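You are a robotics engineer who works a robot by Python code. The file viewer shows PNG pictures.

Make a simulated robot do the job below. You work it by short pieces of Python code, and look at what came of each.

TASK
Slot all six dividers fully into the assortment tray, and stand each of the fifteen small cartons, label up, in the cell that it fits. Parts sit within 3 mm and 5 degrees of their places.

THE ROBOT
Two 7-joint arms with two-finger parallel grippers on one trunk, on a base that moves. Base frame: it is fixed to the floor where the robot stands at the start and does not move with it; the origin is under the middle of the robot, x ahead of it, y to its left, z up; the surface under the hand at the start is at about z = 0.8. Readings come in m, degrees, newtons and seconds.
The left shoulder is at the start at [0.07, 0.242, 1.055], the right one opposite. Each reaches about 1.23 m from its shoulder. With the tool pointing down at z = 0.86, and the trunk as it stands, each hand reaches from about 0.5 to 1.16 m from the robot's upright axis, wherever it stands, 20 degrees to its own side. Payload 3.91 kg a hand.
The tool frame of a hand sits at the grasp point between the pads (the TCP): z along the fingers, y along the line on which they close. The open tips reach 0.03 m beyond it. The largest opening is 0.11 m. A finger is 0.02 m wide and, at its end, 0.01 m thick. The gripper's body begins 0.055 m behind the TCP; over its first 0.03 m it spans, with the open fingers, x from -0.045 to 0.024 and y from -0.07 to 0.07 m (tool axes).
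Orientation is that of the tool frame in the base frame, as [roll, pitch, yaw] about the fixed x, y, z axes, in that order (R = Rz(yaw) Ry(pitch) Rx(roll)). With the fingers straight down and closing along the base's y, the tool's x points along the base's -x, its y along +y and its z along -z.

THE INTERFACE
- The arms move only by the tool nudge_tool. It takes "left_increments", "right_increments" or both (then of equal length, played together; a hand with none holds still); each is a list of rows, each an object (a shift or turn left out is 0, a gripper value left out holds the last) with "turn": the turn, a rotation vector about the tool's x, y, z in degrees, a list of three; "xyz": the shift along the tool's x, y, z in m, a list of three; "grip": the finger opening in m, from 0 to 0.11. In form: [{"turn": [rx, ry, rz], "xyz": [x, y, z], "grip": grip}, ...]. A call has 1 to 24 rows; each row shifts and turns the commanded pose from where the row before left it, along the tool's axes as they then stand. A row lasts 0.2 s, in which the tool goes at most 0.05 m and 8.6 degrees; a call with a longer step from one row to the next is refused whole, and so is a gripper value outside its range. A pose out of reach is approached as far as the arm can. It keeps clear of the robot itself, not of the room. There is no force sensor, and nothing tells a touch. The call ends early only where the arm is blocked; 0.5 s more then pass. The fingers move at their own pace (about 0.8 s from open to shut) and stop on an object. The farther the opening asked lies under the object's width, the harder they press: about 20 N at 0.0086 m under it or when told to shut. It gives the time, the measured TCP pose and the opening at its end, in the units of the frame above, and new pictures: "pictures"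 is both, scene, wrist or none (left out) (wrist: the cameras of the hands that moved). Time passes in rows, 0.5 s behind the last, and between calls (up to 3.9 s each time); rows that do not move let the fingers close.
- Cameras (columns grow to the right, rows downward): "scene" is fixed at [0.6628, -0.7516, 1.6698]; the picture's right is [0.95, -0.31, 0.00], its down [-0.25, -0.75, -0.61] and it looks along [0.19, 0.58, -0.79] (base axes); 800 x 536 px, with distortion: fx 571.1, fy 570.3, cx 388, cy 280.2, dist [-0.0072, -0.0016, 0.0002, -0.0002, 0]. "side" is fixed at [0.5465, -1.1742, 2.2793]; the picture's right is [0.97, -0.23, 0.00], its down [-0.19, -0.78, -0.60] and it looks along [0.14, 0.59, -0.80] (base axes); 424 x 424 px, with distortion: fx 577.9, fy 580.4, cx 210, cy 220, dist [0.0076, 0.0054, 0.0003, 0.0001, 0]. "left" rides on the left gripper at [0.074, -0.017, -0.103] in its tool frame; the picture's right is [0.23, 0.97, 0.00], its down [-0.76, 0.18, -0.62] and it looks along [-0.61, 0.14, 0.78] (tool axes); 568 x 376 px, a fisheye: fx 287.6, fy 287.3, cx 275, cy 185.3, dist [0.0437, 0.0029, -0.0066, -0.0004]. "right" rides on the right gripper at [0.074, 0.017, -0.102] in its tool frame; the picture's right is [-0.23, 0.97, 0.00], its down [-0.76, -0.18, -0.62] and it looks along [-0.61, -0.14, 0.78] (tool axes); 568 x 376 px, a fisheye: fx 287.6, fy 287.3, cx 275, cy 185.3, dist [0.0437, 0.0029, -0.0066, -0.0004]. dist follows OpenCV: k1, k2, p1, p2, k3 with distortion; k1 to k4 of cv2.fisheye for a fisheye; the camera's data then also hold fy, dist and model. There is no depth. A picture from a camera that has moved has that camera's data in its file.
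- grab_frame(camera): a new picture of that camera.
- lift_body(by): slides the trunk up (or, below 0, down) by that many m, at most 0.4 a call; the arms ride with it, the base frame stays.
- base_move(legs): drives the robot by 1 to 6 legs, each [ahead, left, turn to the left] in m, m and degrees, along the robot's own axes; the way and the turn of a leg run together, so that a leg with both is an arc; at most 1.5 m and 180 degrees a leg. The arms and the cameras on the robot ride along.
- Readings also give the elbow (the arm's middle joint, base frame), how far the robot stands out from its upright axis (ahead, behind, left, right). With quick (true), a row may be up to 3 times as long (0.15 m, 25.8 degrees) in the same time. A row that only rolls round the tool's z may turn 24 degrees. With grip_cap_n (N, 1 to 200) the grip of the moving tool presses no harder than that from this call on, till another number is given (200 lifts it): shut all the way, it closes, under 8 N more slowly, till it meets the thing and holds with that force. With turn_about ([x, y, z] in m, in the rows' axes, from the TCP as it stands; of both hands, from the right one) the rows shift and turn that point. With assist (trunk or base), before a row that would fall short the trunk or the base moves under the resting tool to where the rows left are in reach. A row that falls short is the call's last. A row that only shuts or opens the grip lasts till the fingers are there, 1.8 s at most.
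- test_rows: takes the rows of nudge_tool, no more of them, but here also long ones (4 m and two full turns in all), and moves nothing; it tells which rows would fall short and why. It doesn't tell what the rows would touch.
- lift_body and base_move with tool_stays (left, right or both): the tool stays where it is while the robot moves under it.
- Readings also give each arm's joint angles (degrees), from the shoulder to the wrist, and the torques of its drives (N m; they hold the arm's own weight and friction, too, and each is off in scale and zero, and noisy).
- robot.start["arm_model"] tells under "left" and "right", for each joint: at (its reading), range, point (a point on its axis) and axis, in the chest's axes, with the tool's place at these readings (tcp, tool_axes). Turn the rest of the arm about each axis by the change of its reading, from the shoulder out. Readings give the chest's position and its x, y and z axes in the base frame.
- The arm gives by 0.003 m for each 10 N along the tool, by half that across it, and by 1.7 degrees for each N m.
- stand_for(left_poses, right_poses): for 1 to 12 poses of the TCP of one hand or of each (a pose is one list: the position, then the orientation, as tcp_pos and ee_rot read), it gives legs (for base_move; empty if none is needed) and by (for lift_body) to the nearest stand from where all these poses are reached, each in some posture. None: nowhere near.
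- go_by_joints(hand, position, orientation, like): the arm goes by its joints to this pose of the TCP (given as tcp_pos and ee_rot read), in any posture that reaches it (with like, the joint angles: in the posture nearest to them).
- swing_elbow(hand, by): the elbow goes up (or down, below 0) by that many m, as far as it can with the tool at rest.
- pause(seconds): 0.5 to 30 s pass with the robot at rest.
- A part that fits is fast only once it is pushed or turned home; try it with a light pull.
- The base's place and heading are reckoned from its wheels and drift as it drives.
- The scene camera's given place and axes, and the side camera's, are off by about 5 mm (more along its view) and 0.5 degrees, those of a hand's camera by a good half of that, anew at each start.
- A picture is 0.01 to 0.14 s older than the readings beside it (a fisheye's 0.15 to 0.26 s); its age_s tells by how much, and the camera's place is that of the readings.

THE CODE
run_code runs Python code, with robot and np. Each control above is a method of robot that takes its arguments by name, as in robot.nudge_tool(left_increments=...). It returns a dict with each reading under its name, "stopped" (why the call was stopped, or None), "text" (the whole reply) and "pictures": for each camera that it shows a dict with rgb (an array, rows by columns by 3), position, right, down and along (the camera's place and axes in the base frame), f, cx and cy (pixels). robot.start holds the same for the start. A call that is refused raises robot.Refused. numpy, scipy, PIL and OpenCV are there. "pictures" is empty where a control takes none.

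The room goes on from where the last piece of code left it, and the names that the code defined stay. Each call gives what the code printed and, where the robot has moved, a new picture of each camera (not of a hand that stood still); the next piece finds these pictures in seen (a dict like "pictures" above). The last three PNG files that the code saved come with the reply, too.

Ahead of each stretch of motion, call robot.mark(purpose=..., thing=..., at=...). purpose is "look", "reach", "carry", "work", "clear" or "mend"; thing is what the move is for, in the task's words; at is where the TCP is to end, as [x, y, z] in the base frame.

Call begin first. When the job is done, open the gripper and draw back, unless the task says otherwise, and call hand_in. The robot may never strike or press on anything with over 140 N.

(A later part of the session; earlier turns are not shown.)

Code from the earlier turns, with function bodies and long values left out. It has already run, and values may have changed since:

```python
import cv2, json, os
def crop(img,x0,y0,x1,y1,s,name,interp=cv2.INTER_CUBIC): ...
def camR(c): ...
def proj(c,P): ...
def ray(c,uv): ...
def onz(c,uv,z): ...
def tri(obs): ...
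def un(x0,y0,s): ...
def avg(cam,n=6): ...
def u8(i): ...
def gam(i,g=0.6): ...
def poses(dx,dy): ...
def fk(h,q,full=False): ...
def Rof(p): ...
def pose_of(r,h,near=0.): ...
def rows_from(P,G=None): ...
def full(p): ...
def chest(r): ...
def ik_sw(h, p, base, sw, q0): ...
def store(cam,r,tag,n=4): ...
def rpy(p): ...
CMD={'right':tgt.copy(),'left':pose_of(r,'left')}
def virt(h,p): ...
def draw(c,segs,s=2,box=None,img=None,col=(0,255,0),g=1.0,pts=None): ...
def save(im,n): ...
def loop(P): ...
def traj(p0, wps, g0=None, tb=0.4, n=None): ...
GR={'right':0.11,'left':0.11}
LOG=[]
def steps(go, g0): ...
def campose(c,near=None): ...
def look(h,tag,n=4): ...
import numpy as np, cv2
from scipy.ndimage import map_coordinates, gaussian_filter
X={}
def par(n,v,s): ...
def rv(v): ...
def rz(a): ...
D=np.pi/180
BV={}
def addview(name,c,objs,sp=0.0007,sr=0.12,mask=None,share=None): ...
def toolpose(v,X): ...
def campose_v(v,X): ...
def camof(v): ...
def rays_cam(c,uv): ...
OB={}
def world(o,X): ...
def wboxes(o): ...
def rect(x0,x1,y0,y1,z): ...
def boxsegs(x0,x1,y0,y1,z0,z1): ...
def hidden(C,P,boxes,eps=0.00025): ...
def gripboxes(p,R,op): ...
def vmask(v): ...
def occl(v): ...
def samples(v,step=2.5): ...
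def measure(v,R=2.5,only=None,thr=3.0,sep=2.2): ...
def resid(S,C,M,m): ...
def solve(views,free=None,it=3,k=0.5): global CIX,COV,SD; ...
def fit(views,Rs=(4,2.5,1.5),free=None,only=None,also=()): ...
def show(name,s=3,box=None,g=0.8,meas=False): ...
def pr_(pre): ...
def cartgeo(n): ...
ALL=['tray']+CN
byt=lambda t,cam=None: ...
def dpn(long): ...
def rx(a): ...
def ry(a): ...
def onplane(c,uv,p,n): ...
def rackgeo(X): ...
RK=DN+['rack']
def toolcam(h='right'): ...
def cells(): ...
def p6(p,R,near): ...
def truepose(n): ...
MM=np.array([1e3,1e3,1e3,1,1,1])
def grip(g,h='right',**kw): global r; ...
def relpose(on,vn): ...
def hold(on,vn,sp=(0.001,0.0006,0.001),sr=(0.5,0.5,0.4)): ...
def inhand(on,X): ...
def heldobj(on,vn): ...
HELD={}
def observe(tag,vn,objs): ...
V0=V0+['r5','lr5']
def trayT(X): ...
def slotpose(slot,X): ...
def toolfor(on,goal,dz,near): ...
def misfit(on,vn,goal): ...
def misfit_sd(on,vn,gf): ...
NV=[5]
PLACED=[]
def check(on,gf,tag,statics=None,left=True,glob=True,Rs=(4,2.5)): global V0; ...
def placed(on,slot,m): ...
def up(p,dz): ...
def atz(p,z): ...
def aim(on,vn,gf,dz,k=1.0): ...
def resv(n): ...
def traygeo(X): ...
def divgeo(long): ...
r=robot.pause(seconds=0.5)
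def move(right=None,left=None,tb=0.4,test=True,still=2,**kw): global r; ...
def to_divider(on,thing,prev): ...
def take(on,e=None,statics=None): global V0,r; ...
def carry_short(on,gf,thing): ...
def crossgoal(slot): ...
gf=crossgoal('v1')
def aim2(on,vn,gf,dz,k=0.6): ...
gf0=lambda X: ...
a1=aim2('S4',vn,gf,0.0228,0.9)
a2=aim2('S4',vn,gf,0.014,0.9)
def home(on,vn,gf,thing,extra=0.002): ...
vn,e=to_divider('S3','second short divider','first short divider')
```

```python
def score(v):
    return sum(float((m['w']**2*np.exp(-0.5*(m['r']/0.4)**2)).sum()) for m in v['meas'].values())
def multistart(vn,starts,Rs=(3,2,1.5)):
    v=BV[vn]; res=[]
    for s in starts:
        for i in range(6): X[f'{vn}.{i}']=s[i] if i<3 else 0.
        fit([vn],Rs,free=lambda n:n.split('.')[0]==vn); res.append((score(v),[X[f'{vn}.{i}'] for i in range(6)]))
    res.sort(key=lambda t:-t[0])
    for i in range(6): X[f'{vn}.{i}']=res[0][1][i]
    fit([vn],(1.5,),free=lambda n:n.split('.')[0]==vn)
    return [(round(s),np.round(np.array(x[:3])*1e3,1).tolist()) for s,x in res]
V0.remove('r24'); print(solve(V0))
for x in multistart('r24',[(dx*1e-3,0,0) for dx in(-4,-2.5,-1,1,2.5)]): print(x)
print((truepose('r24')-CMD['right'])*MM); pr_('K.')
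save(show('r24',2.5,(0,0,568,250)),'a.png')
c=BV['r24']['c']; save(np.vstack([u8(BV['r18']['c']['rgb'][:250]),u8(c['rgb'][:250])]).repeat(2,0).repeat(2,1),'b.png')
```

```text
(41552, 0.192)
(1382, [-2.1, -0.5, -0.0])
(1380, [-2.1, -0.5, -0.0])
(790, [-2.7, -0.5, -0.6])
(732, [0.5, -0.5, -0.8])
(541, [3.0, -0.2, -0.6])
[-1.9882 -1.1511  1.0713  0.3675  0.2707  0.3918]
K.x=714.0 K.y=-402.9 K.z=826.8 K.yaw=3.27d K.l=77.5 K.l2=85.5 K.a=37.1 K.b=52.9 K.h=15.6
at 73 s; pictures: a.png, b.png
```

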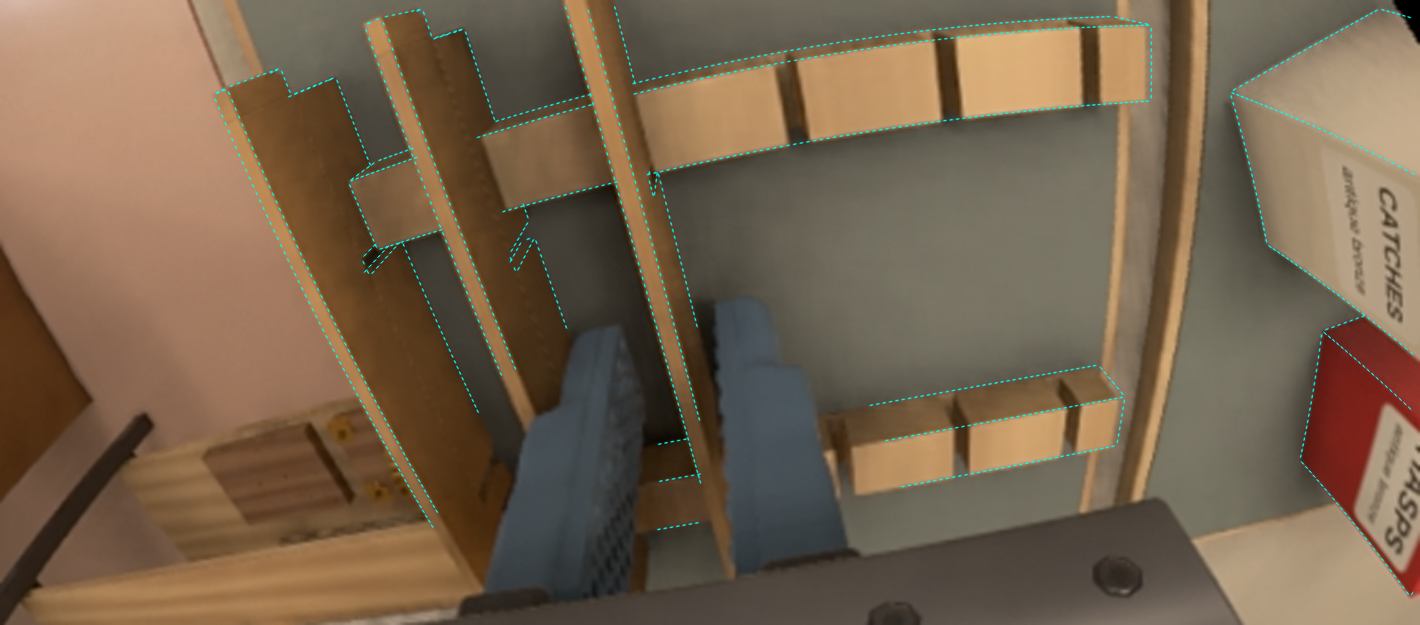

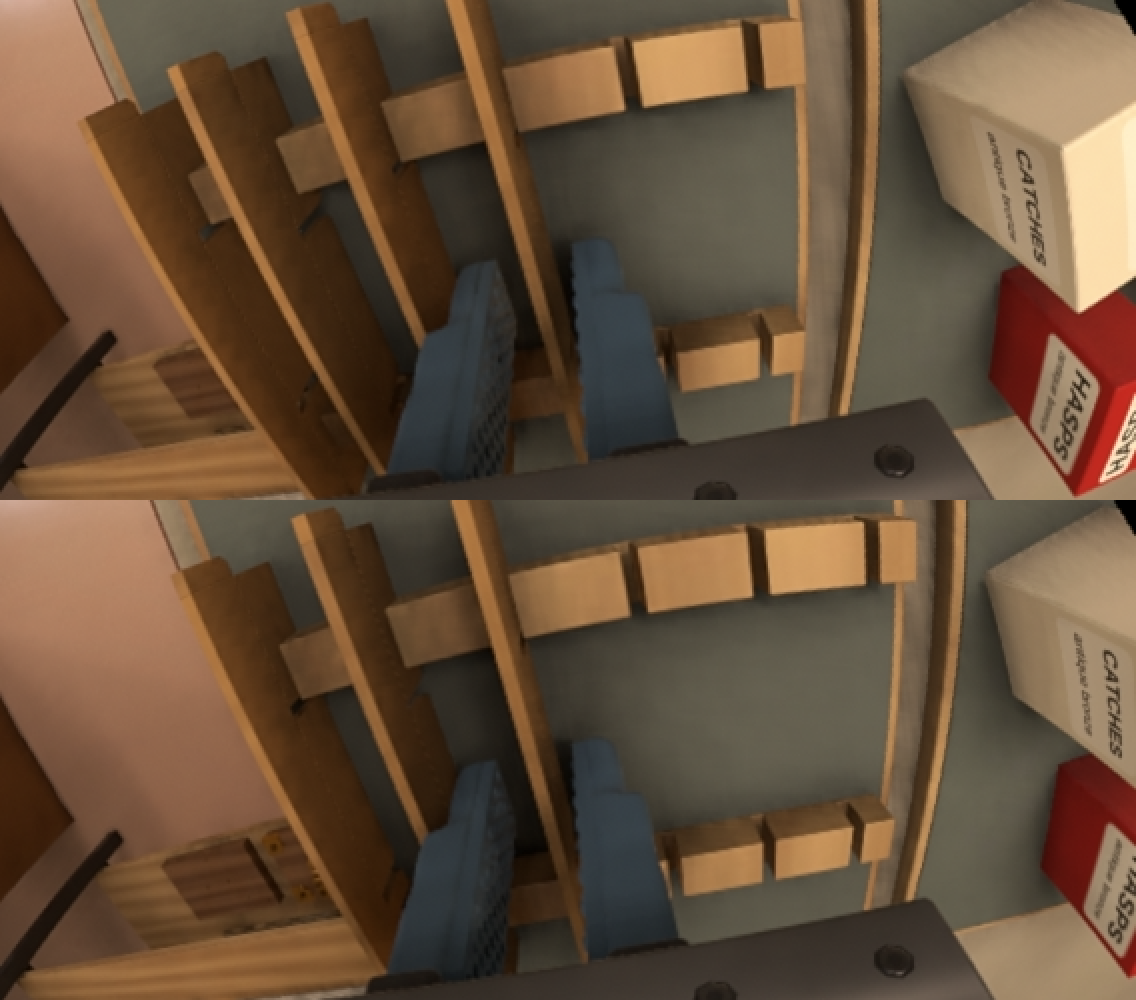

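```python
V0.append('r24'); print(fit(['r24'],(1.5,),also=V0[:-1]))
ST=[(0,0,0),(.002,0,0),(-.002,0,0),(0,.002,0),(0,-.002,0)]
def check(on,gf,tag,statics=None,left=True):
    global V0
    NV[0]+=1; vn='r%d'%NV[0]
    c=look('right',tag); st=statics or ALL+PLACED
    addview(vn,c,st,sp=0.001,sr=0.15); new=[vn]
    ms=multistart(vn,ST); print('starts',[m[0] for m in ms])
    if on: BV[vn]['objs'].append(heldobj(on,vn))
    if left:
        observe(tag+'_l',vn,BV[vn]['objs']); new.append('l'+vn); fit(new[1:],(3,2),free=lambda n:n.split('.')[0]=='l'+vn)
    print(vn,fit(new,(2,1.5),also=V0)); V0=V0+new
    print('true-cmd',np.round((truepose(vn)-CMD['right'])*MM,2))
    if on and gf:
        m,s=misfit_sd(on,vn,gf); print('misfit x,y,z mm / rx,ry,rz deg',np.round(m,2),'sd',np.round(s,2))
    return vn
def take(on,e=None):
    global V0,r
    rows=[]
    if e is not None:
        R=Rof(CMD['right']); lat=R[:,1]*(R[:,1]@e[:3])*0.8
        if np.linalg.norm(lat)>0.0005:
            q=CMD['right'].copy(); q[:3]-=lat; q[3]-=e[3]*0.6; rows=rows_from([CMD['right'],q]); CMD['right']=q
    r=robot.nudge_tool(right_increments=rows+[{'grip':0.0}]); GR['right']=0.0; print('opening',r['right_opening'],r['stopped'])
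    if on in RK: RK.remove(on)
    NV[0]+=1; vn='r%d'%NV[0]; c=look('right','grip'+on); addview(vn,c,ALL+RK+[on],sp=0.001,sr=0.15)
    print([m[0] for m in multistart(vn,ST)])
    hold(on,vn,sp=(0.0005,0.0006,0.0006)); BV[vn]['objs']=ALL+RK+[heldobj(on,vn)]
    print(fit([vn],(2,1.5),also=V0)); V0=V0+[vn]; pr_('H'+on)
    return vn
on='S3'; e=truepose('r24')-full([X[on+'.x'],X[on+'.y'],X['D.z']+0.008,X[on+'.yaw']/D]); print(e*MM)
vg=take(on,e); save(show(vg,2.5,(0,0,568,250)),'c.png')
gf=lambda X:slotpose('v2',X)
vn=carry_short(on,gf,'second short divider')
save(show('l'+vn,6,(170,40,390,190)),'a.png'); save(show(vn,2.5,(0,0,568,250)),'b.png')
```

```text
(42649, 0.191)
[-1.9935 -1.0954  1.0739  0.3555  0.2561  0.3612]
opening 0.0025 None
gripS3 cam-implied minus cmd [-0.12 -0.29  1.8  -0.19  0.02  0.12] reading minus cmd [-0.7 -0.5  0.7 -0.2  0.   0.1]
[1364, 1363, 1356, 790, 687]
in hand [ 0.2064 -0.2841  9.1529] [179.7897   0.4259 179.8957]
(43736, 0.189)
HS3.0=-0.0(0.3) HS3.3=-0.09d HS3.1=0.0(0.2) HS3.4=0.03d HS3.2=-0.1(0.6) HS3.5=0.01d
[ 1.1039 -0.075   0.9019  3.4572  0.117   0.3947]
right 19 rows; cmd [ 1.1035 -0.075   0.9019  3.4572  0.117   0.3947] err [ 1.2  0.6 -1.4  0.  -0.   0.1] open 0.0025 q [82.8, 15.2, -88.0, 73.8, 83.2, -88.1, 37.6] tq [55.37, -1.92, 19.39, 0.5]
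S3hover cam-implied minus cmd [-0.16  0.72 -0.51  0.01  0.08  0.17] reading minus cmd [ 1.2  0.6 -1.4  0.  -0.   0.1]
starts [2851, 2845, 2595, 1614, 894]
S3hover_l cam-implied minus cmd [-1.08  2.22 -0.07  0.04  0.19 -0.05] reading minus cmd [-0.9  2.3  0.6  0.1  0.1  0. ]
r26 (46454, 0.19)
true-cmd [ 1.14  2.88 -1.54 -0.04 -0.03  0.04]
misfit x,y,z mm / rx,ry,rz deg [ 1.29  3.17 43.56 -0.11  0.2  -0.13] sd [0.17 0.11 0.2  0.11 0.19 0.09]
at 78 s; pictures: scene, right, side, c.png, a.png, b.png
```

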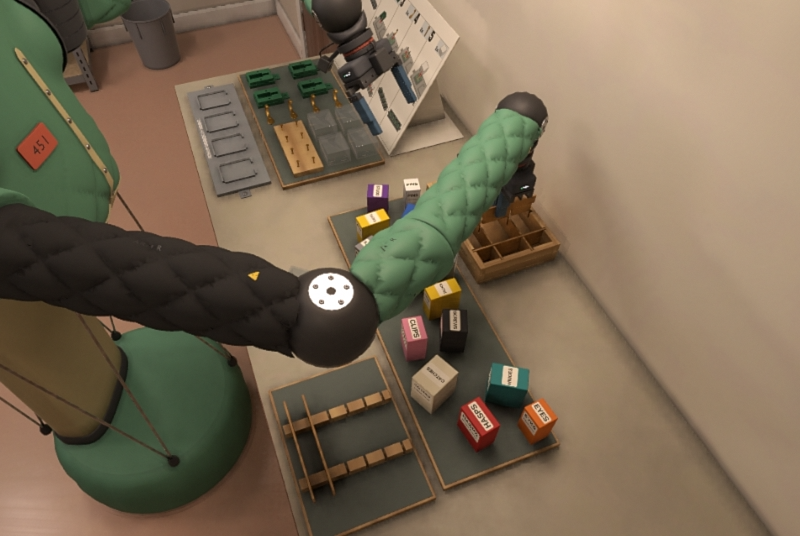

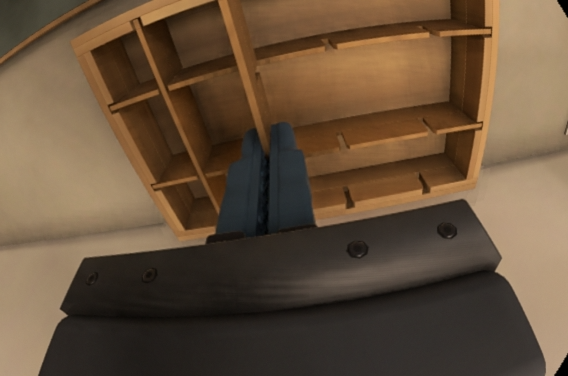

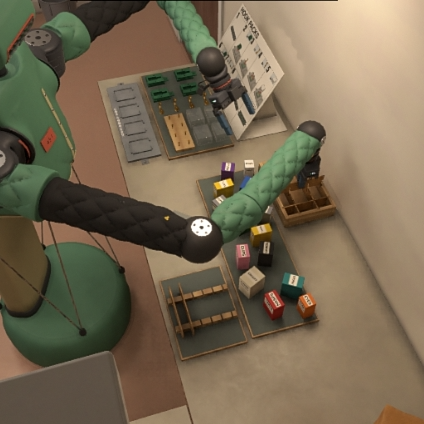

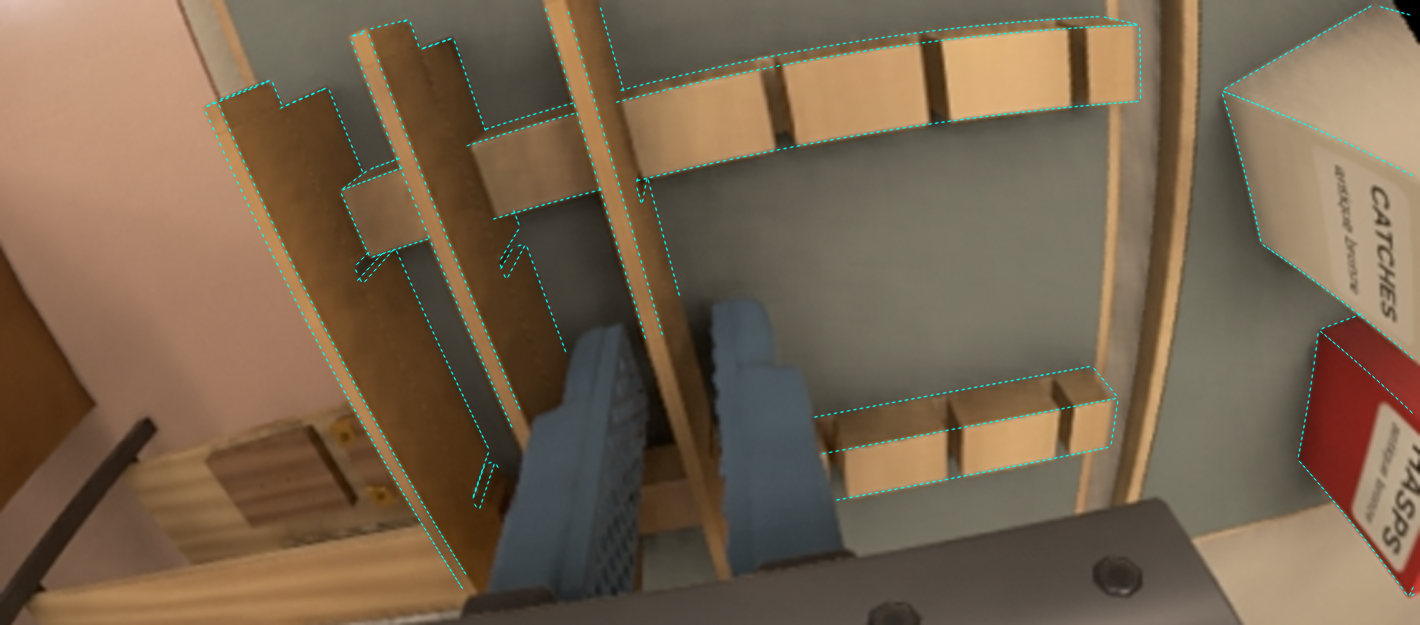

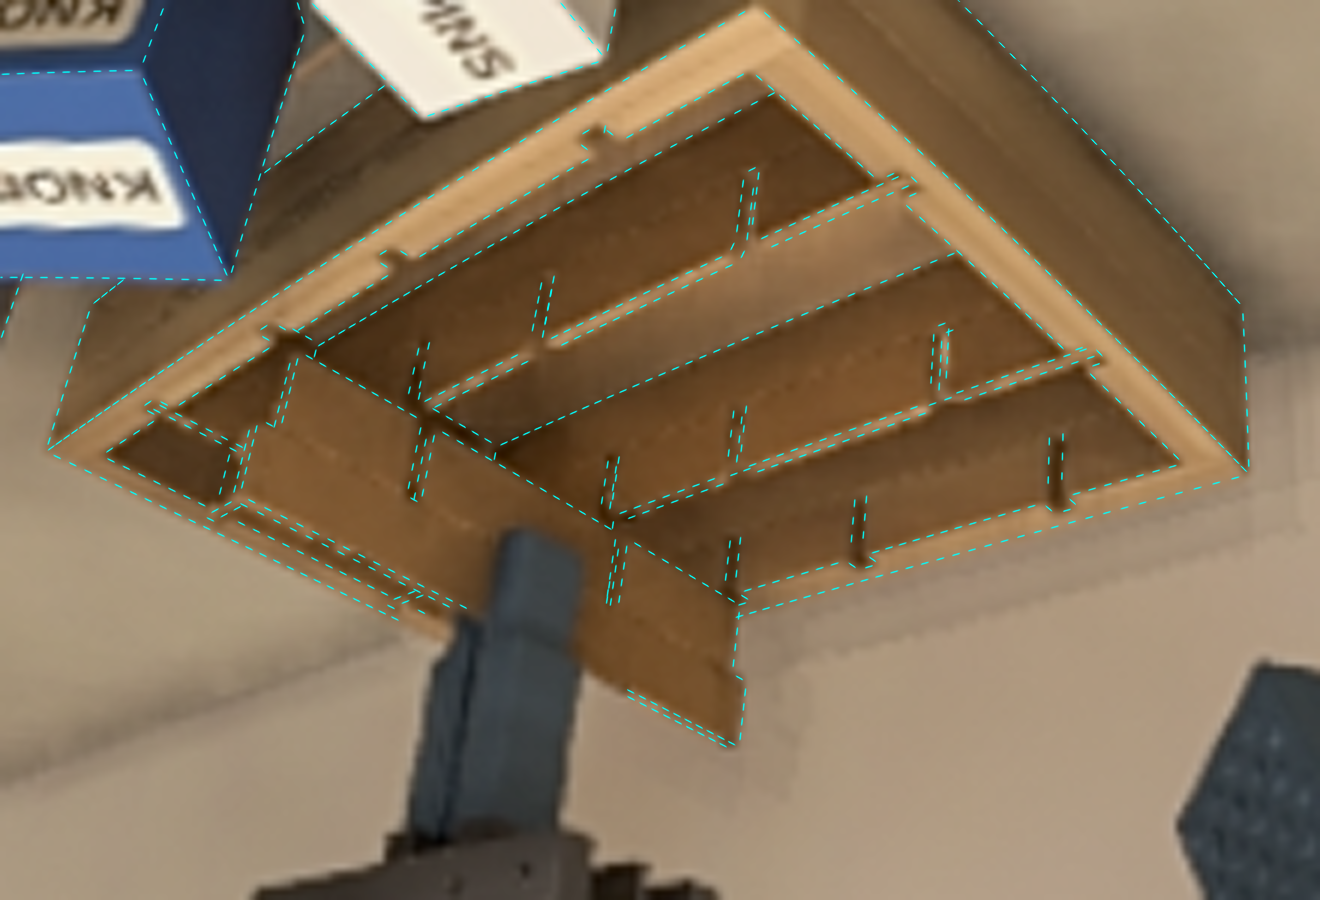

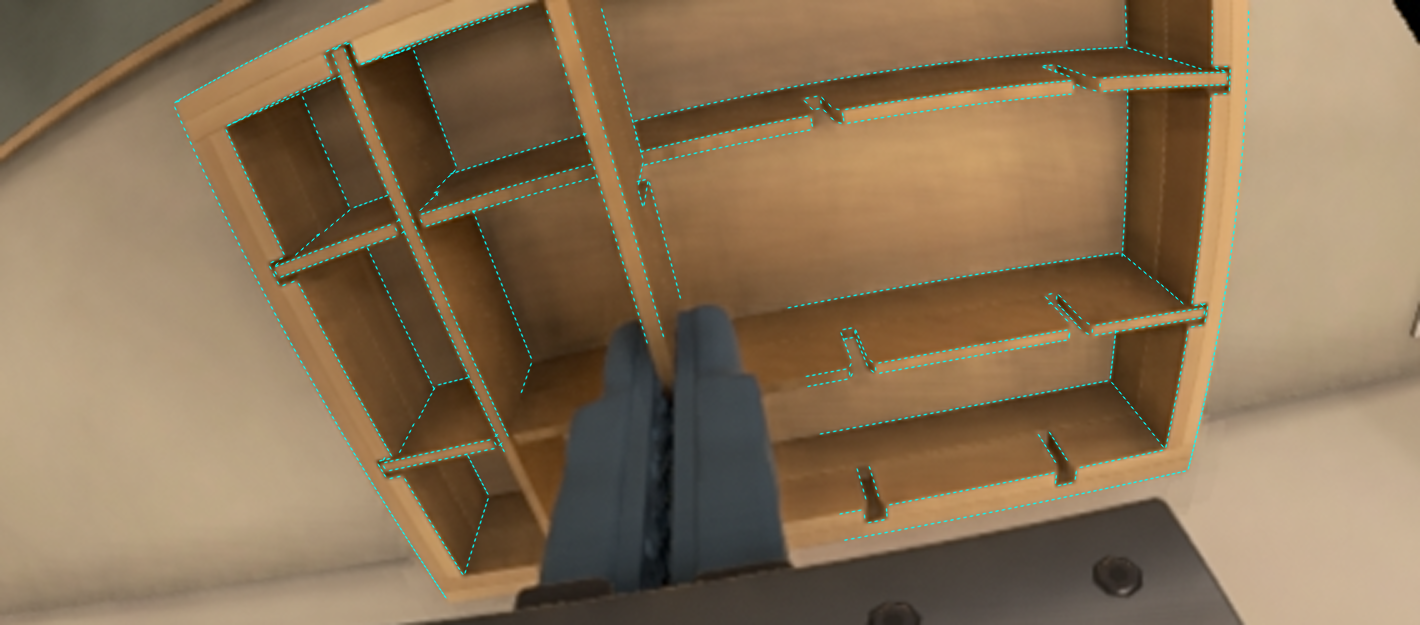

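```python
for n in V0:
    if n[0]=='l' and n not in('l0','l1'): print(n,np.round((truepose(n)-CMD['left'])*MM,2),np.round([X[f'{n}.{i}']*1e3 for i in range(3)],1),resv(n).get('tray'),resv(n).get('KNOBS'))
for n in V0:
    if n[0]=='r' and 'cmd' in BV[n]['c']: print(n,BV[n]['c']['tag'],np.round((truepose(n)-BV[n]['c']['cmd'])*MM,2),np.round([X[f'{n}.{i}']*1e3 for i in range(3)],1))
print([l[3]['robot x, y, heading'] for l in LOG[::3]])
r=robot.pause(seconds=0.5)
vn=check(on,gf,'S3hover2')
```

```text
l2 [-1.66  0.99  0.01  0.    0.22 -0.08] [-0.4 -0.8 -0.5] (495, 0.16) (123, 0.2)
lr5 [-1.1   2.36  0.33  0.08  0.11 -0.12] [ 0.7 -0.5 -0. ] (468, 0.15) (118, 0.22)
lr6 [-1.25  1.54  0.41  0.05  0.12 -0.08] [ 0.6 -1.5 -0.4] (396, 0.14) (125, 0.23)
lr10 [-1.22  2.06  0.58  0.05  0.16 -0.09] [ 0.2  0.4 -0.5] (399, 0.14) (121, 0.23)
lr13 [-1.33  2.    0.61  0.04  0.17 -0.12] [0.2 0.5 0.1] (397, 0.14) (124, 0.21)
lr15 [-1.38  2.28  0.66  0.06  0.15 -0.11] [0.2 0.7 0.1] (388, 0.12) (124, 0.21)
lr17 [-1.81  2.34  1.1   0.04  0.2  -0.12] [-0.   0.7  0.6] (344, 0.19) (123, 0.22)
lr20 [-1.69  2.36  0.47  0.04  0.21 -0.12] [-0.6 -0.4 -0.7] (388, 0.18) (123, 0.27)
lr23 [-1.96  2.35  1.06  0.04  0.21 -0.12] [-0.4 -0.4  0.2] (404, 0.2) (123, 0.21)
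lr26 [-1.73  2.45  0.86  0.06  0.2  -0.1 ] [-0.7  0.2  0.6] (385, 0.19) (123, 0.24)
r3 hoverL1 [ 0.44  0.8   0.61  0.25  0.14 -0.35] [ 1.2 -0.1  0.4]
r4 gripL1 [ 0.67  1.34  1.38 -0.11  0.14 -0.28] [-0.   0.5  0.7]
r5 L1way [-0.12 -0.27  0.77 -0.08  0.15 -0.06] [-0.3  0.9 -0.1]
r6 L1hover [-0.26 -2.19  0.42 -0.27 -0.27 -0.2 ] [ 0.4 -1.6  0.3]
r7 L1tabs [-0.22 -1.    0.16 -0.17 -0.33 -0.05] [-1.4  0.5  0.3]
r9 L1in2 [ 0.15 -0.89  1.33 -0.06 -0.41 -0.05] [ 0.5 -0.6  0.9]
r10 L1home [ 0.19 -0.69  3.74 -0.03 -0.33 -0.05] [0.3 0.1 0.6]
r11 atL2 [ 0.24 -1.27 -0.33 -0.08  0.34 -0.22] [ 0.3 -1.1  0.7]
r12 gripL2 [ 0.42  0.38 -0.36 -0.08 -0.13 -0.1 ] [ 0.7  1.2 -0.6]
r13 L2hover [ 1.2   0.4  -0.26  0.11  0.02  0.03] [0.4 0.1 0.3]
r15 L2tabs2 [ 0.55 -0.27  0.55 -0.01  0.18  0.13] [-0.3 -0.7  0.1]
r16 L2in [ 0.01 -0.    1.18 -0.14  0.32  0.05] [ 0.2 -0.1 -0.1]
r17 L2home [ 0.08 -0.07  2.72 -0.18 -0.09  0.22] [ 0.4  0.1 -0.7]
r18 atS4 [-0.43 -2.27  1.07  0.39 -0.21  0.19] [-0.3 -0.9  0.8]
r19 gripS4 [-0.27 -0.46  0.09  0.34 -0.26  0.26] [ 0.3 -0.1 -0.1]
r20 S4hover [ 0.07  0.55 -0.04 -0.34 -0.14 -0.13] [-0.6 -0.4 -0.9]
r21 S4tabs [-0.61 -0.1   0.36 -0.21 -0.16 -0.18] [0.3 0.3 0.8]
r23 S4home [-0.2   0.09  2.15  0.   -0.31 -0.18] [0.3 0.2 0.1]
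r24 atS3 [-1.59 -1.11  1.15  0.35  0.25  0.35] [-1.7 -0.5  0.1]
r25 gripS3 [-0.88 -0.36  1.32  0.09  0.16  0.44] [-0.4  0.1  0.1]
r26 S3hover [ 1.14  2.88 -1.54 -0.04 -0.03  0.04] [ 0.6  2.2 -0.6]
[[0.2306, 0.1367, -17.6], [0.2306, 0.1367, -17.6], [0.2306, 0.1366, -17.6], [0.2306, 0.1366, -17.6], [0.2306, 0.1366, -17.6], [0.2306, 0.1367, -17.6], [0.2306, 0.1366, -17.6]]
S3hover2 cam-implied minus cmd [-0.09  0.99 -0.63  0.01  0.06  0.19] reading minus cmd [ 1.2  0.9 -1.5  0.  -0.   0.1]
starts [2915, 2914, 2903, 1381, 1094]
S3hover2_l cam-implied minus cmd [-0.98  2.32 -0.17  0.05  0.18 -0.05] reading minus cmd [-0.9  2.4  0.6  0.1  0.1  0. ]
r27 (49064, 0.189)
true-cmd [ 0.65  0.96 -1.35 -0.04 -0.04  0.05]
misfit x,y,z mm / rx,ry,rz deg [ 0.71  1.31 43.81 -0.15  0.24 -0.18] sd [0.13 0.09 0.16 0.09 0.14 0.07]
at 79 s; pictures: scene, side
```

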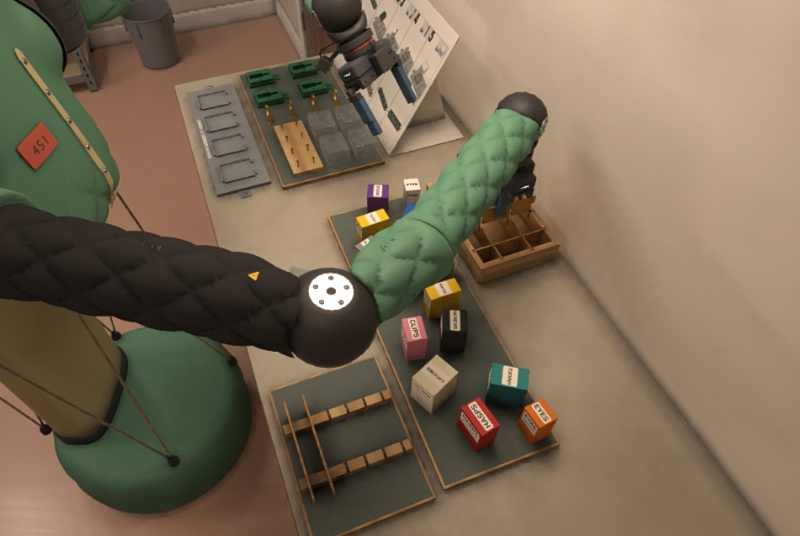

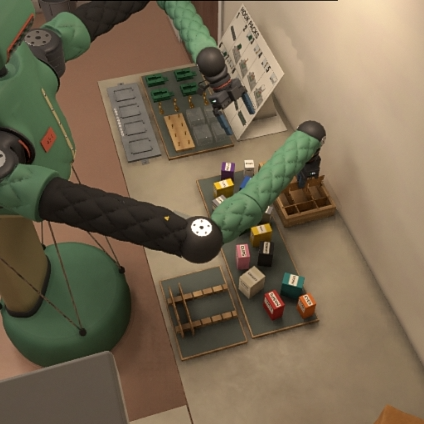

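```python
for n in['r26','lr26']: V0.remove(n)
move(right=[dict(p=aim2(on,vn,gf,0.042),t=0.2),dict(p=aim2(on,vn,gf,0.0235),v=0.045)],still=3)
vn=check(on,gf,on+'tabs')
```

```text
right 6 rows; cmd [ 1.1031 -0.076   0.8811  3.6241  0.2512  0.1788] err [ 1.3  0.3  0.9 -0.1 -0.2  0.3] open 0.0025 q [81.7, 15.2, -88.2, 73.7, 82.4, -87.3, 37.5] tq [56.22, -1.31, 19.08, 0.3]
S3tabs cam-implied minus cmd [-0.81  0.84  0.33 -0.25 -0.25  0.36] reading minus cmd [ 1.3  0.3  0.9 -0.1 -0.2  0.3]
starts [2651, 2651, 2651, 2487, 1494]
S3tabs_l cam-implied minus cmd [-1.08  2.33 -0.07  0.05  0.18 -0.05] reading minus cmd [-0.9  2.4  0.6  0.1  0.1  0. ]
r28 (48912, 0.189)
true-cmd [-0.36  0.96  0.86 -0.21 -0.2   0.31]
misfit x,y,z mm / rx,ry,rz deg [-1.07  0.36 25.27 -0.14  0.18 -0.13] sd [0.16 0.09 0.18 0.09 0.16 0.07]
at 81 s; pictures: scene, right, side
```

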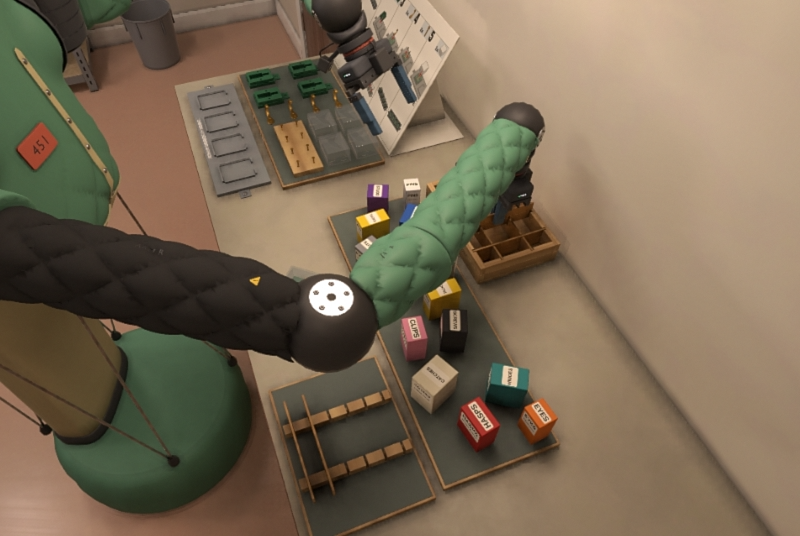

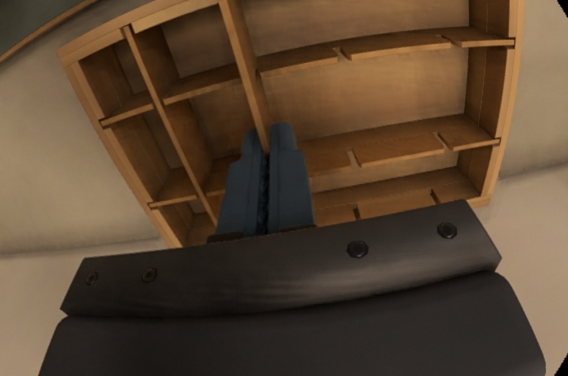

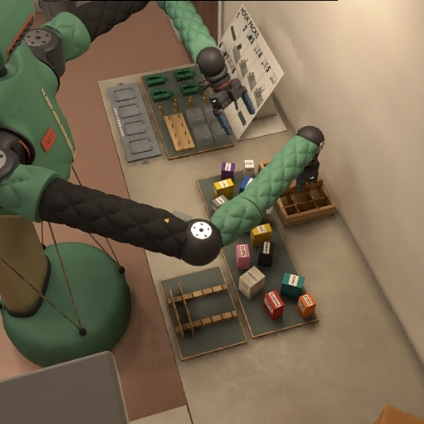

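```python
def aim3(on,vn,gf,dz,gain=0.5,tilt=False):
    a=aim2(on,vn,gf,dz,1.0); z=aim2(on,vn,gf,dz,0.4)[2]
    a=CMD['right']+(a-CMD['right'])*gain; a[2]=z
    if not tilt: a[4:]=CMD['right'][4:]
    return a
move(right=[dict(p=aim3(on,vn,gf,0.023),t=0.3),dict(p=aim3(on,vn,gf,0.014),v=0.025)])
vn=check(on,gf,on+'in',left=False)
```

```text
right 6 rows; cmd [ 1.1037 -0.0762  0.8703  3.6883  0.2512  0.1788] err [-0.6  0.1  3.2  0.  -0.2  0.6] open 0.0025 q [81.1, 15.0, -88.3, 73.0, 82.1, -87.0, 36.8] tq [50.56, -0.53, 16.29, 1.31]
S3in cam-implied minus cmd [-1.28  0.57  3.1  -0.01 -0.08  0.63] reading minus cmd [-0.6  0.1  3.2  0.  -0.2  0.6]
starts [2602, 2602, 2572, 2392, 1470]
r29 (50384, 0.188)
true-cmd [ 0.29  0.6   3.09 -0.01 -0.11  0.58]
misfit x,y,z mm / rx,ry,rz deg [ 0.07 -0.23 16.73 -0.02  0.42  0.2 ] sd [0.16 0.08 0.18 0.07 0.16 0.07]
at 83 s; pictures: scene, right, side
```

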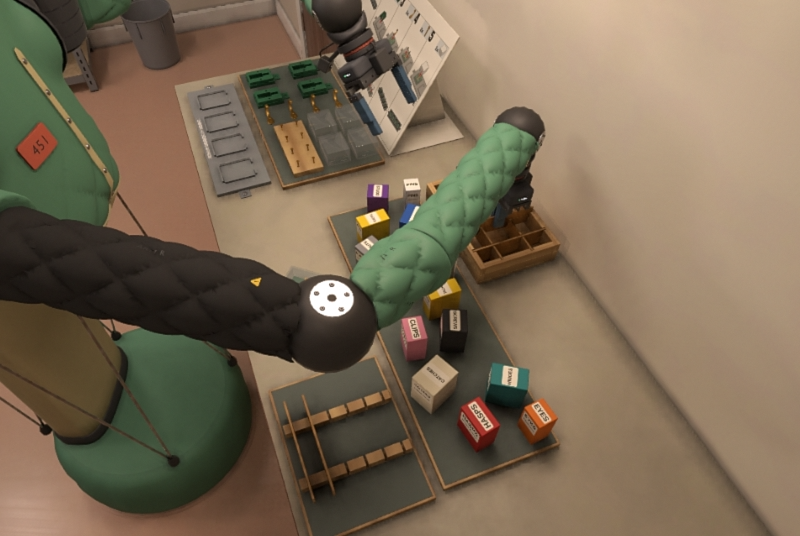

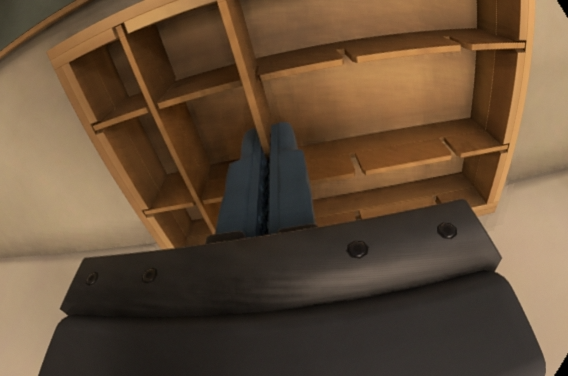

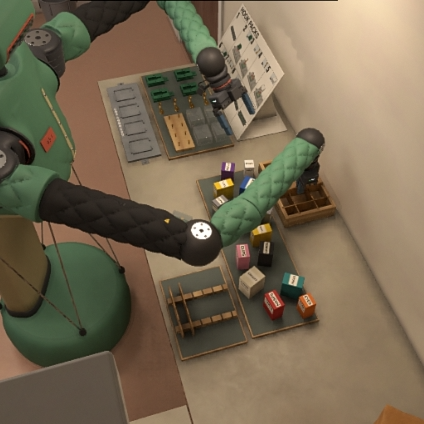

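```python
vn29=vn
hold(on+'@r29' if False else on,vn,sp=(0.001,0.0005,0.002),sr=(0.5,2,0.5)) if False else None
c=look('left','S3stuck',6)
save(np.vstack([crop(gam(BV['lr28']['c']['rgb'],0.7),195,85,315,165,9,'x.png',cv2.INTER_LANCZOS4)[:620],crop(gam(c['rgb'],0.7),195,85,315,165,9,'x.png',cv2.INTER_LANCZOS4)[:620]]),'a.png'); os.remove('x.png')
addview('lr29',c,BV['r29']['objs'])['hand']='r29'; fit(['lr29'],(2,1.5),free=lambda n:n.startswith('lr29'))
save(show('lr29',9,(195,75,335,165),g=0.7),'b.png')
save(np.hstack([show('r28',7,(200,0,290,140),g=0.7),show('r29',7,(200,0,290,140),g=0.7)]),'c.png')
```

```text
S3stuck cam-implied minus cmd [-0.99  2.22 -0.29  0.05  0.18 -0.04] reading minus cmd [-0.9  2.3  0.3  0.1  0.1  0. ]
at 83 s; pictures: a.png, b.png, c.png
```

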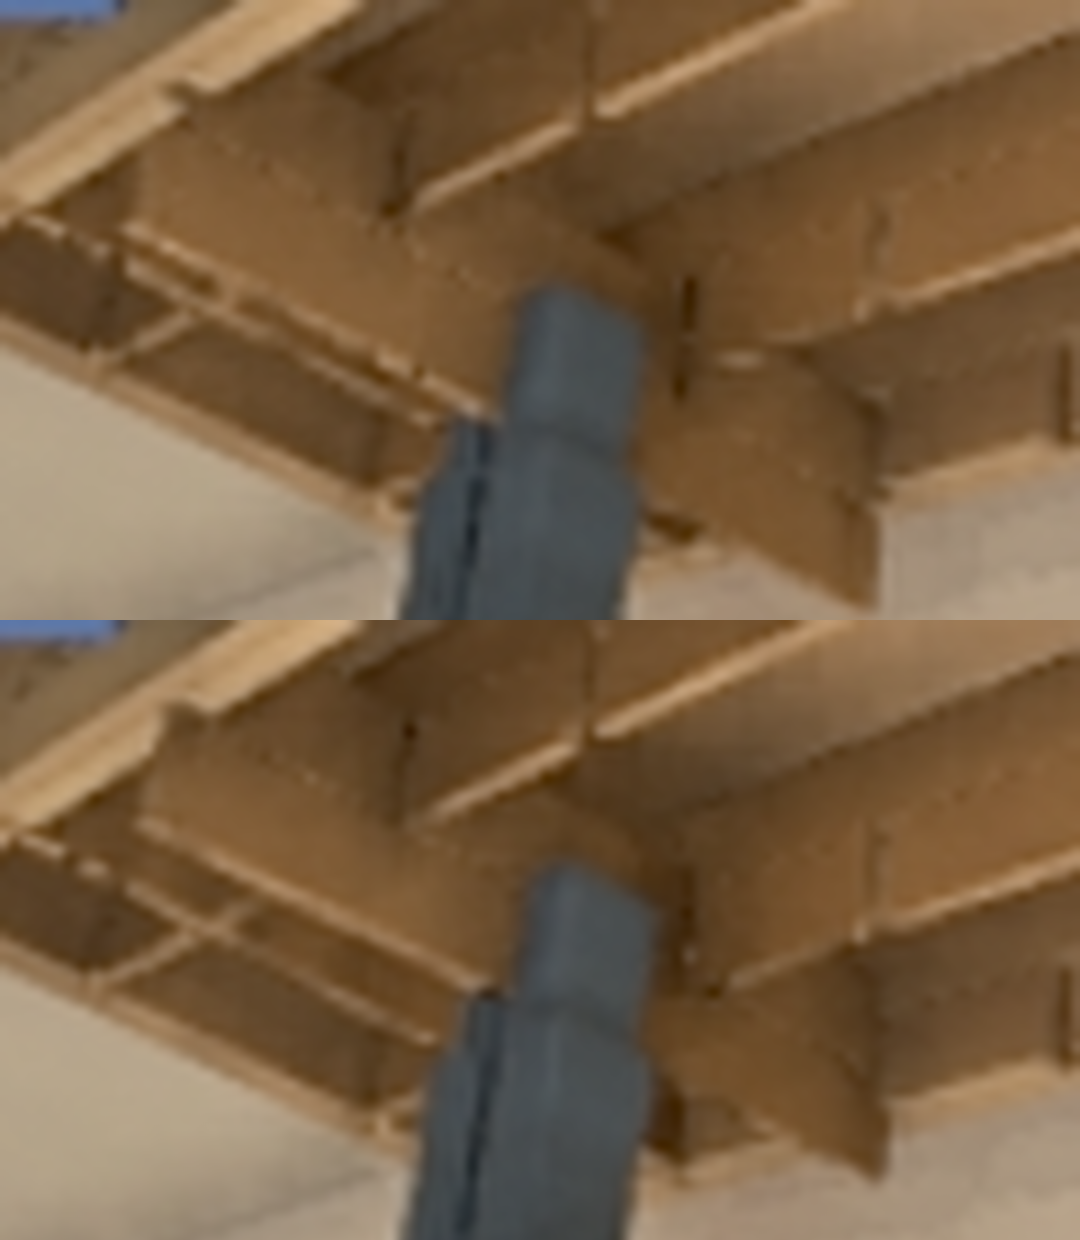

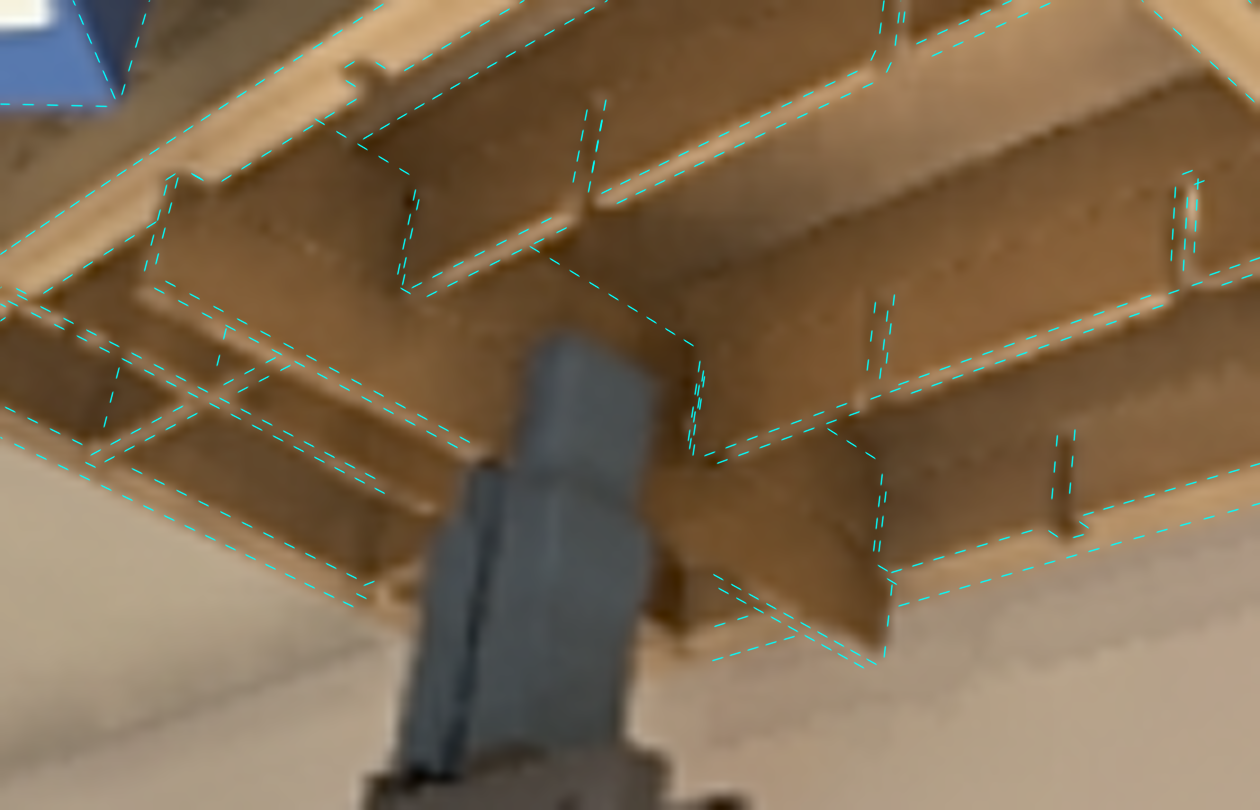

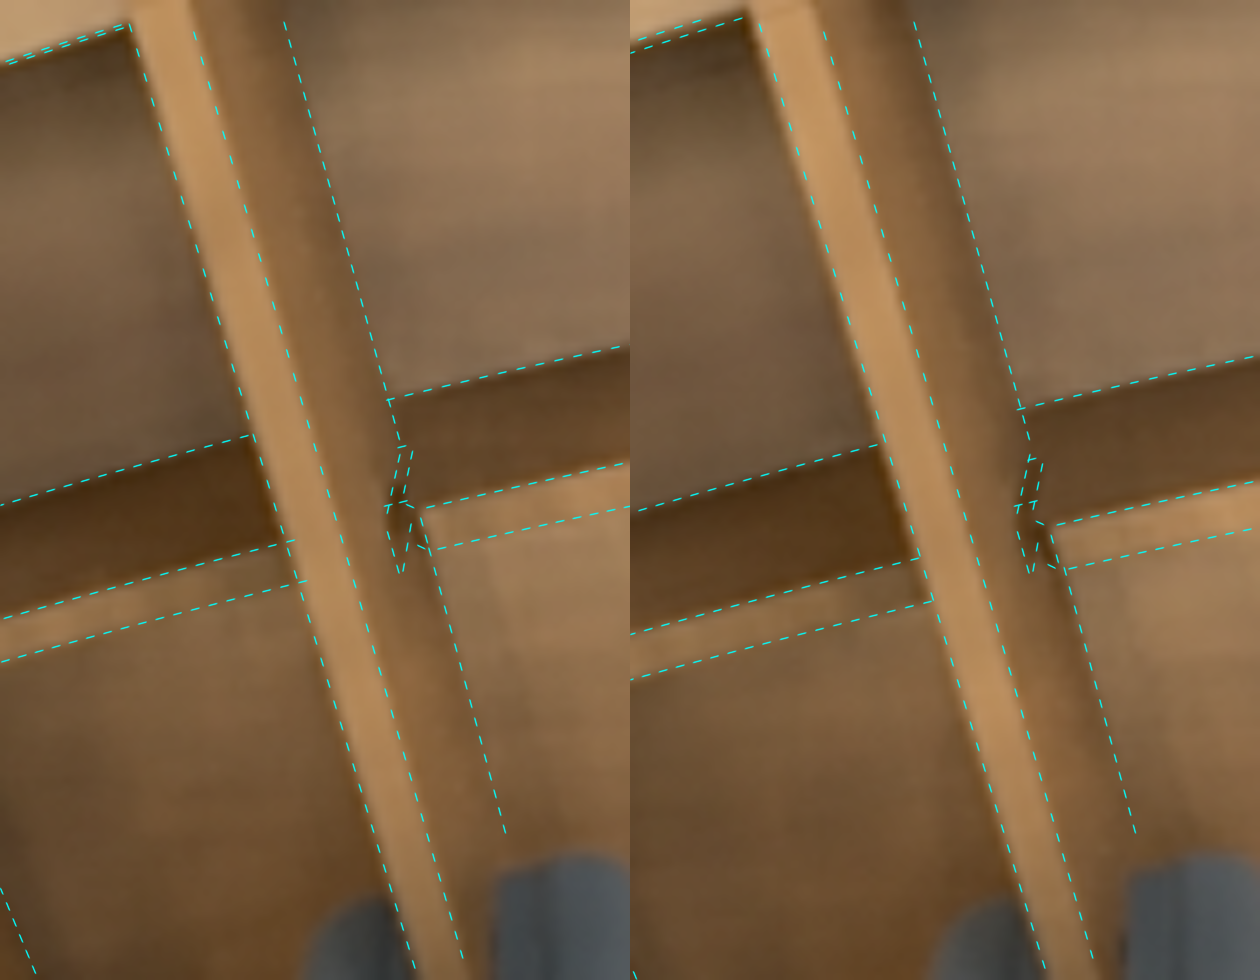

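```python
def rehold(on,new,vn,sp=(0.0008,0.0003,0.001),sr=(0.3,2.5,0.3)):
    OB[new]=dict(OB[on]); HELD[new]=inhand(on,X)
    for i in range(3): par(f'H{new}.{i}',0,sp[i]); par(f'H{new}.{i+3}',0,sr[i]*D)
    h=heldobj(new,vn)
    for n in(vn,'l'+vn):
        if n in BV: BV[n]['objs']=[o if o!=on+'@'+vn else h for o in BV[n]['objs']]; BV[n]['meas'].pop(on+'@'+vn,None)
rehold('S3','S3b','r29'); 
res=[]
for s in(-2,0,2):
    for i in range(6): X[f'HS3b.{i}']=0
    X['HS3b.4']=s*D
    fit(['r29','lr29'],(2,1.5,1.5),free=lambda n:n.startswith('HS3b'),only=['S3b@r29']); pr_('HS3b'); res.append((score(BV['lr29'])+score(BV['r29']),[X[f'HS3b.{i}'] for i in range(6)]))
print([round(a) for a,b in res])
for i,v in enumerate(max(res)[1]): X[f'HS3b.{i}']=v
V0.remove('r29'); print(fit(['r29','lr29'],(1.5,1.5),also=V0)); V0+=['r29','lr29']
pr_('HS3b'); print(misfit_sd('S3b','r29',gf)); pr_('D.'); pr_('T.');pr_('L1p');pr_('L2p');pr_('S4p')
save(show('lr29',9,(195,75,335,165),g=0.7),'b.png')
```

```text
HS3b.0=0.4(0.4) HS3b.3=-0.12d HS3b.1=0.0(0.1) HS3b.4=-0.39d HS3b.2=0.0(0.5) HS3b.5=-0.24d
HS3b.0=0.3(0.4) HS3b.3=-0.07d HS3b.1=0.1(0.1) HS3b.4=0.09d HS3b.2=-0.2(0.5) HS3b.5=-0.18d
HS3b.0=0.3(0.4) HS3b.3=-0.08d HS3b.1=0.0(0.1) HS3b.4=-0.02d HS3b.2=-0.1(0.5) HS3b.5=-0.20d
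[7747, 7757, 7759]
(51509, 0.187)
HS3b.0=0.4(0.4) HS3b.3=-0.12d HS3b.1=-0.0(0.2) HS3b.4=-0.47d HS3b.2=0.1(0.5) HS3b.5=-0.24d
(array([-0.3322, -0.2288, 16.664 ,  0.0947, -0.052 ,  0.4422]), array([0.3751, 0.1169, 0.4801, 0.107 , 0.7205, 0.1352]))
D.th=3.1(0.0) D.H=39.5(0.1) D.tab=19.0(0.1) D.Ll=117.9(0.2) D.Lb=111.7(0.2) D.Sl=79.2(0.1) D.Sb=73.5(0.1) D.nw=4.1(0.0) D.nd=20.2(0.1) D.z=852.4(0.4) D.nm=6.8(0.0)
T.x=1102.0(0.2) T.y=-49.4(0.2) T.z=848.4(0.4) T.yaw=3.53d T.a=74.4(0.0) T.b=112.3(0.1) T.t=11.1(0.0) T.hf=39.8(0.0) T.ho=47.2(0.1) T.u1=-35.9(0.0) T.u2=28.0(0.0) T.v1=-77.8(0.1) T.v2=-26.0(0.0) T.v3=17.9(0.0) T.v4=77.8(0.1) T.sw=3.9(0.0) T.sd=5.6(0.0) T.sv=20.0(4.0) T.sm=6.7(0.0) T.cd=3.0
L1p.0=0.2(0.0) L1p.1=0.4(0.0) L1p.2=-0.7(0.1) L1p.3=-0.01d L1p.4=0.02d L1p.5=-0.06d
L2p.0=0.1(0.0) L2p.1=0.4(0.0) L2p.2=-0.2(0.1) L2p.3=-0.19d L2p.4=0.03d L2p.5=-0.01d
S4p.0=0.0(0.7) S4p.1=-0.0(0.2) S4p.2=-0.2(0.4) S4p.3=-0.17d S4p.4=0.06d S4p.5=0.04d
at 83 s; pictures: b.png
```

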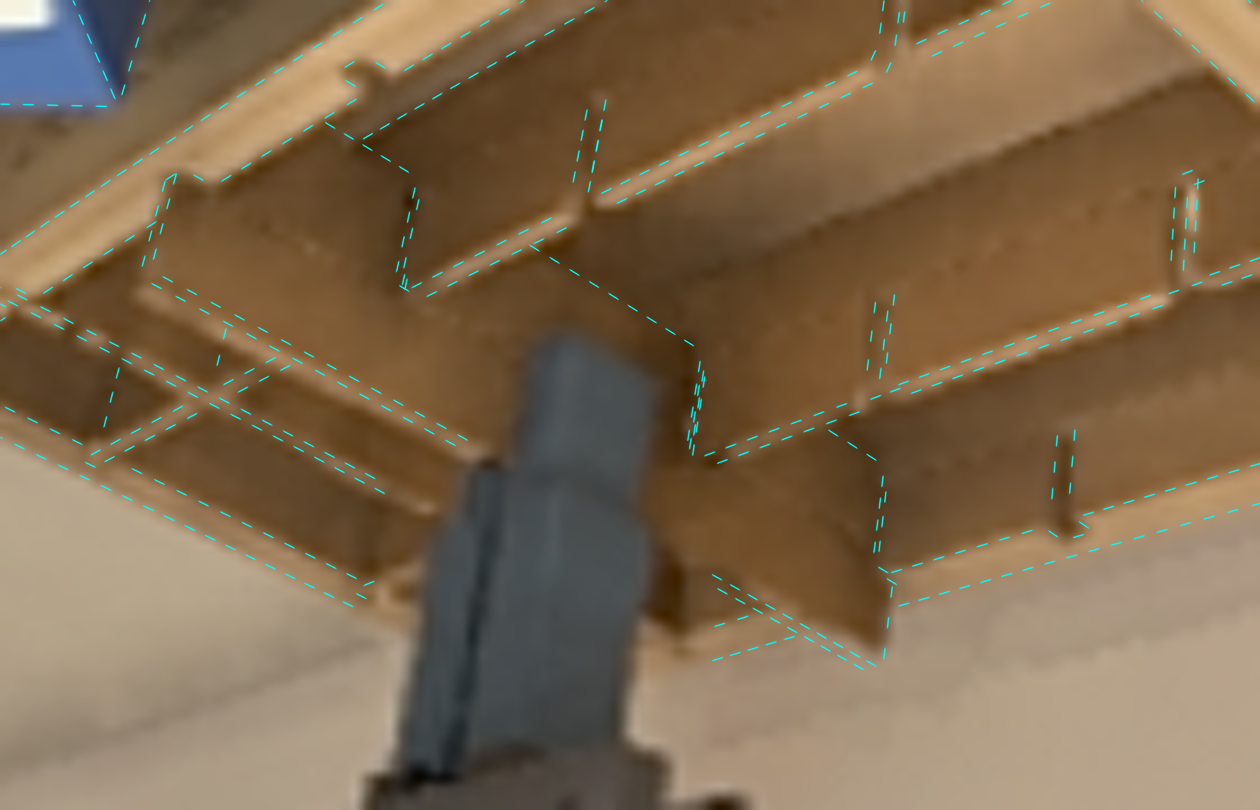

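```python
def ridge(vn,obj,R=3.0,rng=None):
    v=BV[vn]; o=OB[obj]; L='D.Ll' if obj[0]=='L' else 'D.Sl'
    OB[obj+'~']=dict(pn=o['pn'],pose=o['pose'],geo=lambda X:([((-X[L],0,0),(X[L],0,0))],[]))
    c=camof(v); a,b=world(OB[obj+'~'],X)[0]; s=np.linspace(0.03,0.97,40); P=a+s[:,None]*(b-a)
    ok=~hidden(c['position'],P,occl(v)); P=P[ok]; s=s[ok]
    uv=proj(c,P); t=proj(c,P+1e-3*(b-a))-uv; t/=np.linalg.norm(t,axis=1)[:,None]; nr=np.stack([-t[:,1],t[:,0]],1)
    g=v['im'].mean(2); ds=np.arange(-R-2,R+2.01,0.1); pf=0
    for k in(-1,0,1):
        q=uv[:,None]+ds[None,:,None]*nr[:,None]+k*t[:,None]; pf=pf+map_coordinates(g,[q[...,1],q[...,0]],order=3)/3
    sc=pf[:,20:-20]-np.maximum(pf[:,:-40],pf[:,40:]); dm=ds[20:-20]; j=(sc*np.exp(-0.5*(dm/R)**2)).argmax(1); ok=sc[np.arange(len(j)),j]>8
    return s[ok],dm[j][ok],uv[ok]+dm[j][ok,None]*nr[ok],c
def addridge(vn,obj,R=3.0):
    s,d,m,c=ridge(vn,obj,R)
    if len(s)>2: BV[vn]['meas'][obj+'~']=dict(si=np.zeros(len(s),int),uv=m,ray=rays_cam(c,m),w=np.full(len(s),np.sqrt(min(1,10/len(s)))/0.25),f=c['f'])
    return np.round(s,2),np.round(d,1)
print(*ridge('lr28','S3@r28')[:2],sep='\n'); print(*addridge('lr29','S3b@r29'),sep='\n')
print(solve(V0,k=1.5)); 
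for _ in range(2):
    for n in('r29','lr29'): measure(BV[n],1.5)
    addridge('lr29','S3b@r29',2); print(solve(V0))
pr_('HS3b'); print(misfit_sd('S3b','r29',gf))
save(show('lr29',9,(195,75,335,165),g=0.7),'b.png')
```

```text
[0.03   0.0541 0.0782 0.1023 0.1264 0.1505 0.1987 0.2228 0.2469 0.271  0.2951 0.3192 0.3433 0.3674 0.3915]
[-0.3 -0.3 -0.4 -0.5 -0.4  3.  -0.6 -0.7 -0.6 -1.  -0.6 -0.5 -0.2 -0.4 -0.3]
[0.03 0.05 0.08 0.1  0.13 0.15 0.17 0.2  0.22 0.25 0.27 0.3  0.32 0.34 0.37 0.39 0.8 ]
[ 1.5  1.1  1.2  1.3  1.2  1.2  1.   0.8  0.7  0.5  0.4  0.4  0.2  0.1  0.1  0.2 -1.6]
(51526, 0.196)
(51534, 0.188)
(51531, 0.187)
HS3b.0=-0.3(0.3) HS3b.3=-0.01d HS3b.1=0.0(0.1) HS3b.4=1.97d HS3b.2=0.5(0.4) HS3b.5=0.06d
(array([ 0.4245, -0.2122, 16.1291, -0.02  ,  2.3922,  0.1416]), array([0.3106, 0.105 , 0.2662, 0.1024, 0.2967, 0.1049]))
at 83 s; pictures: b.png
```

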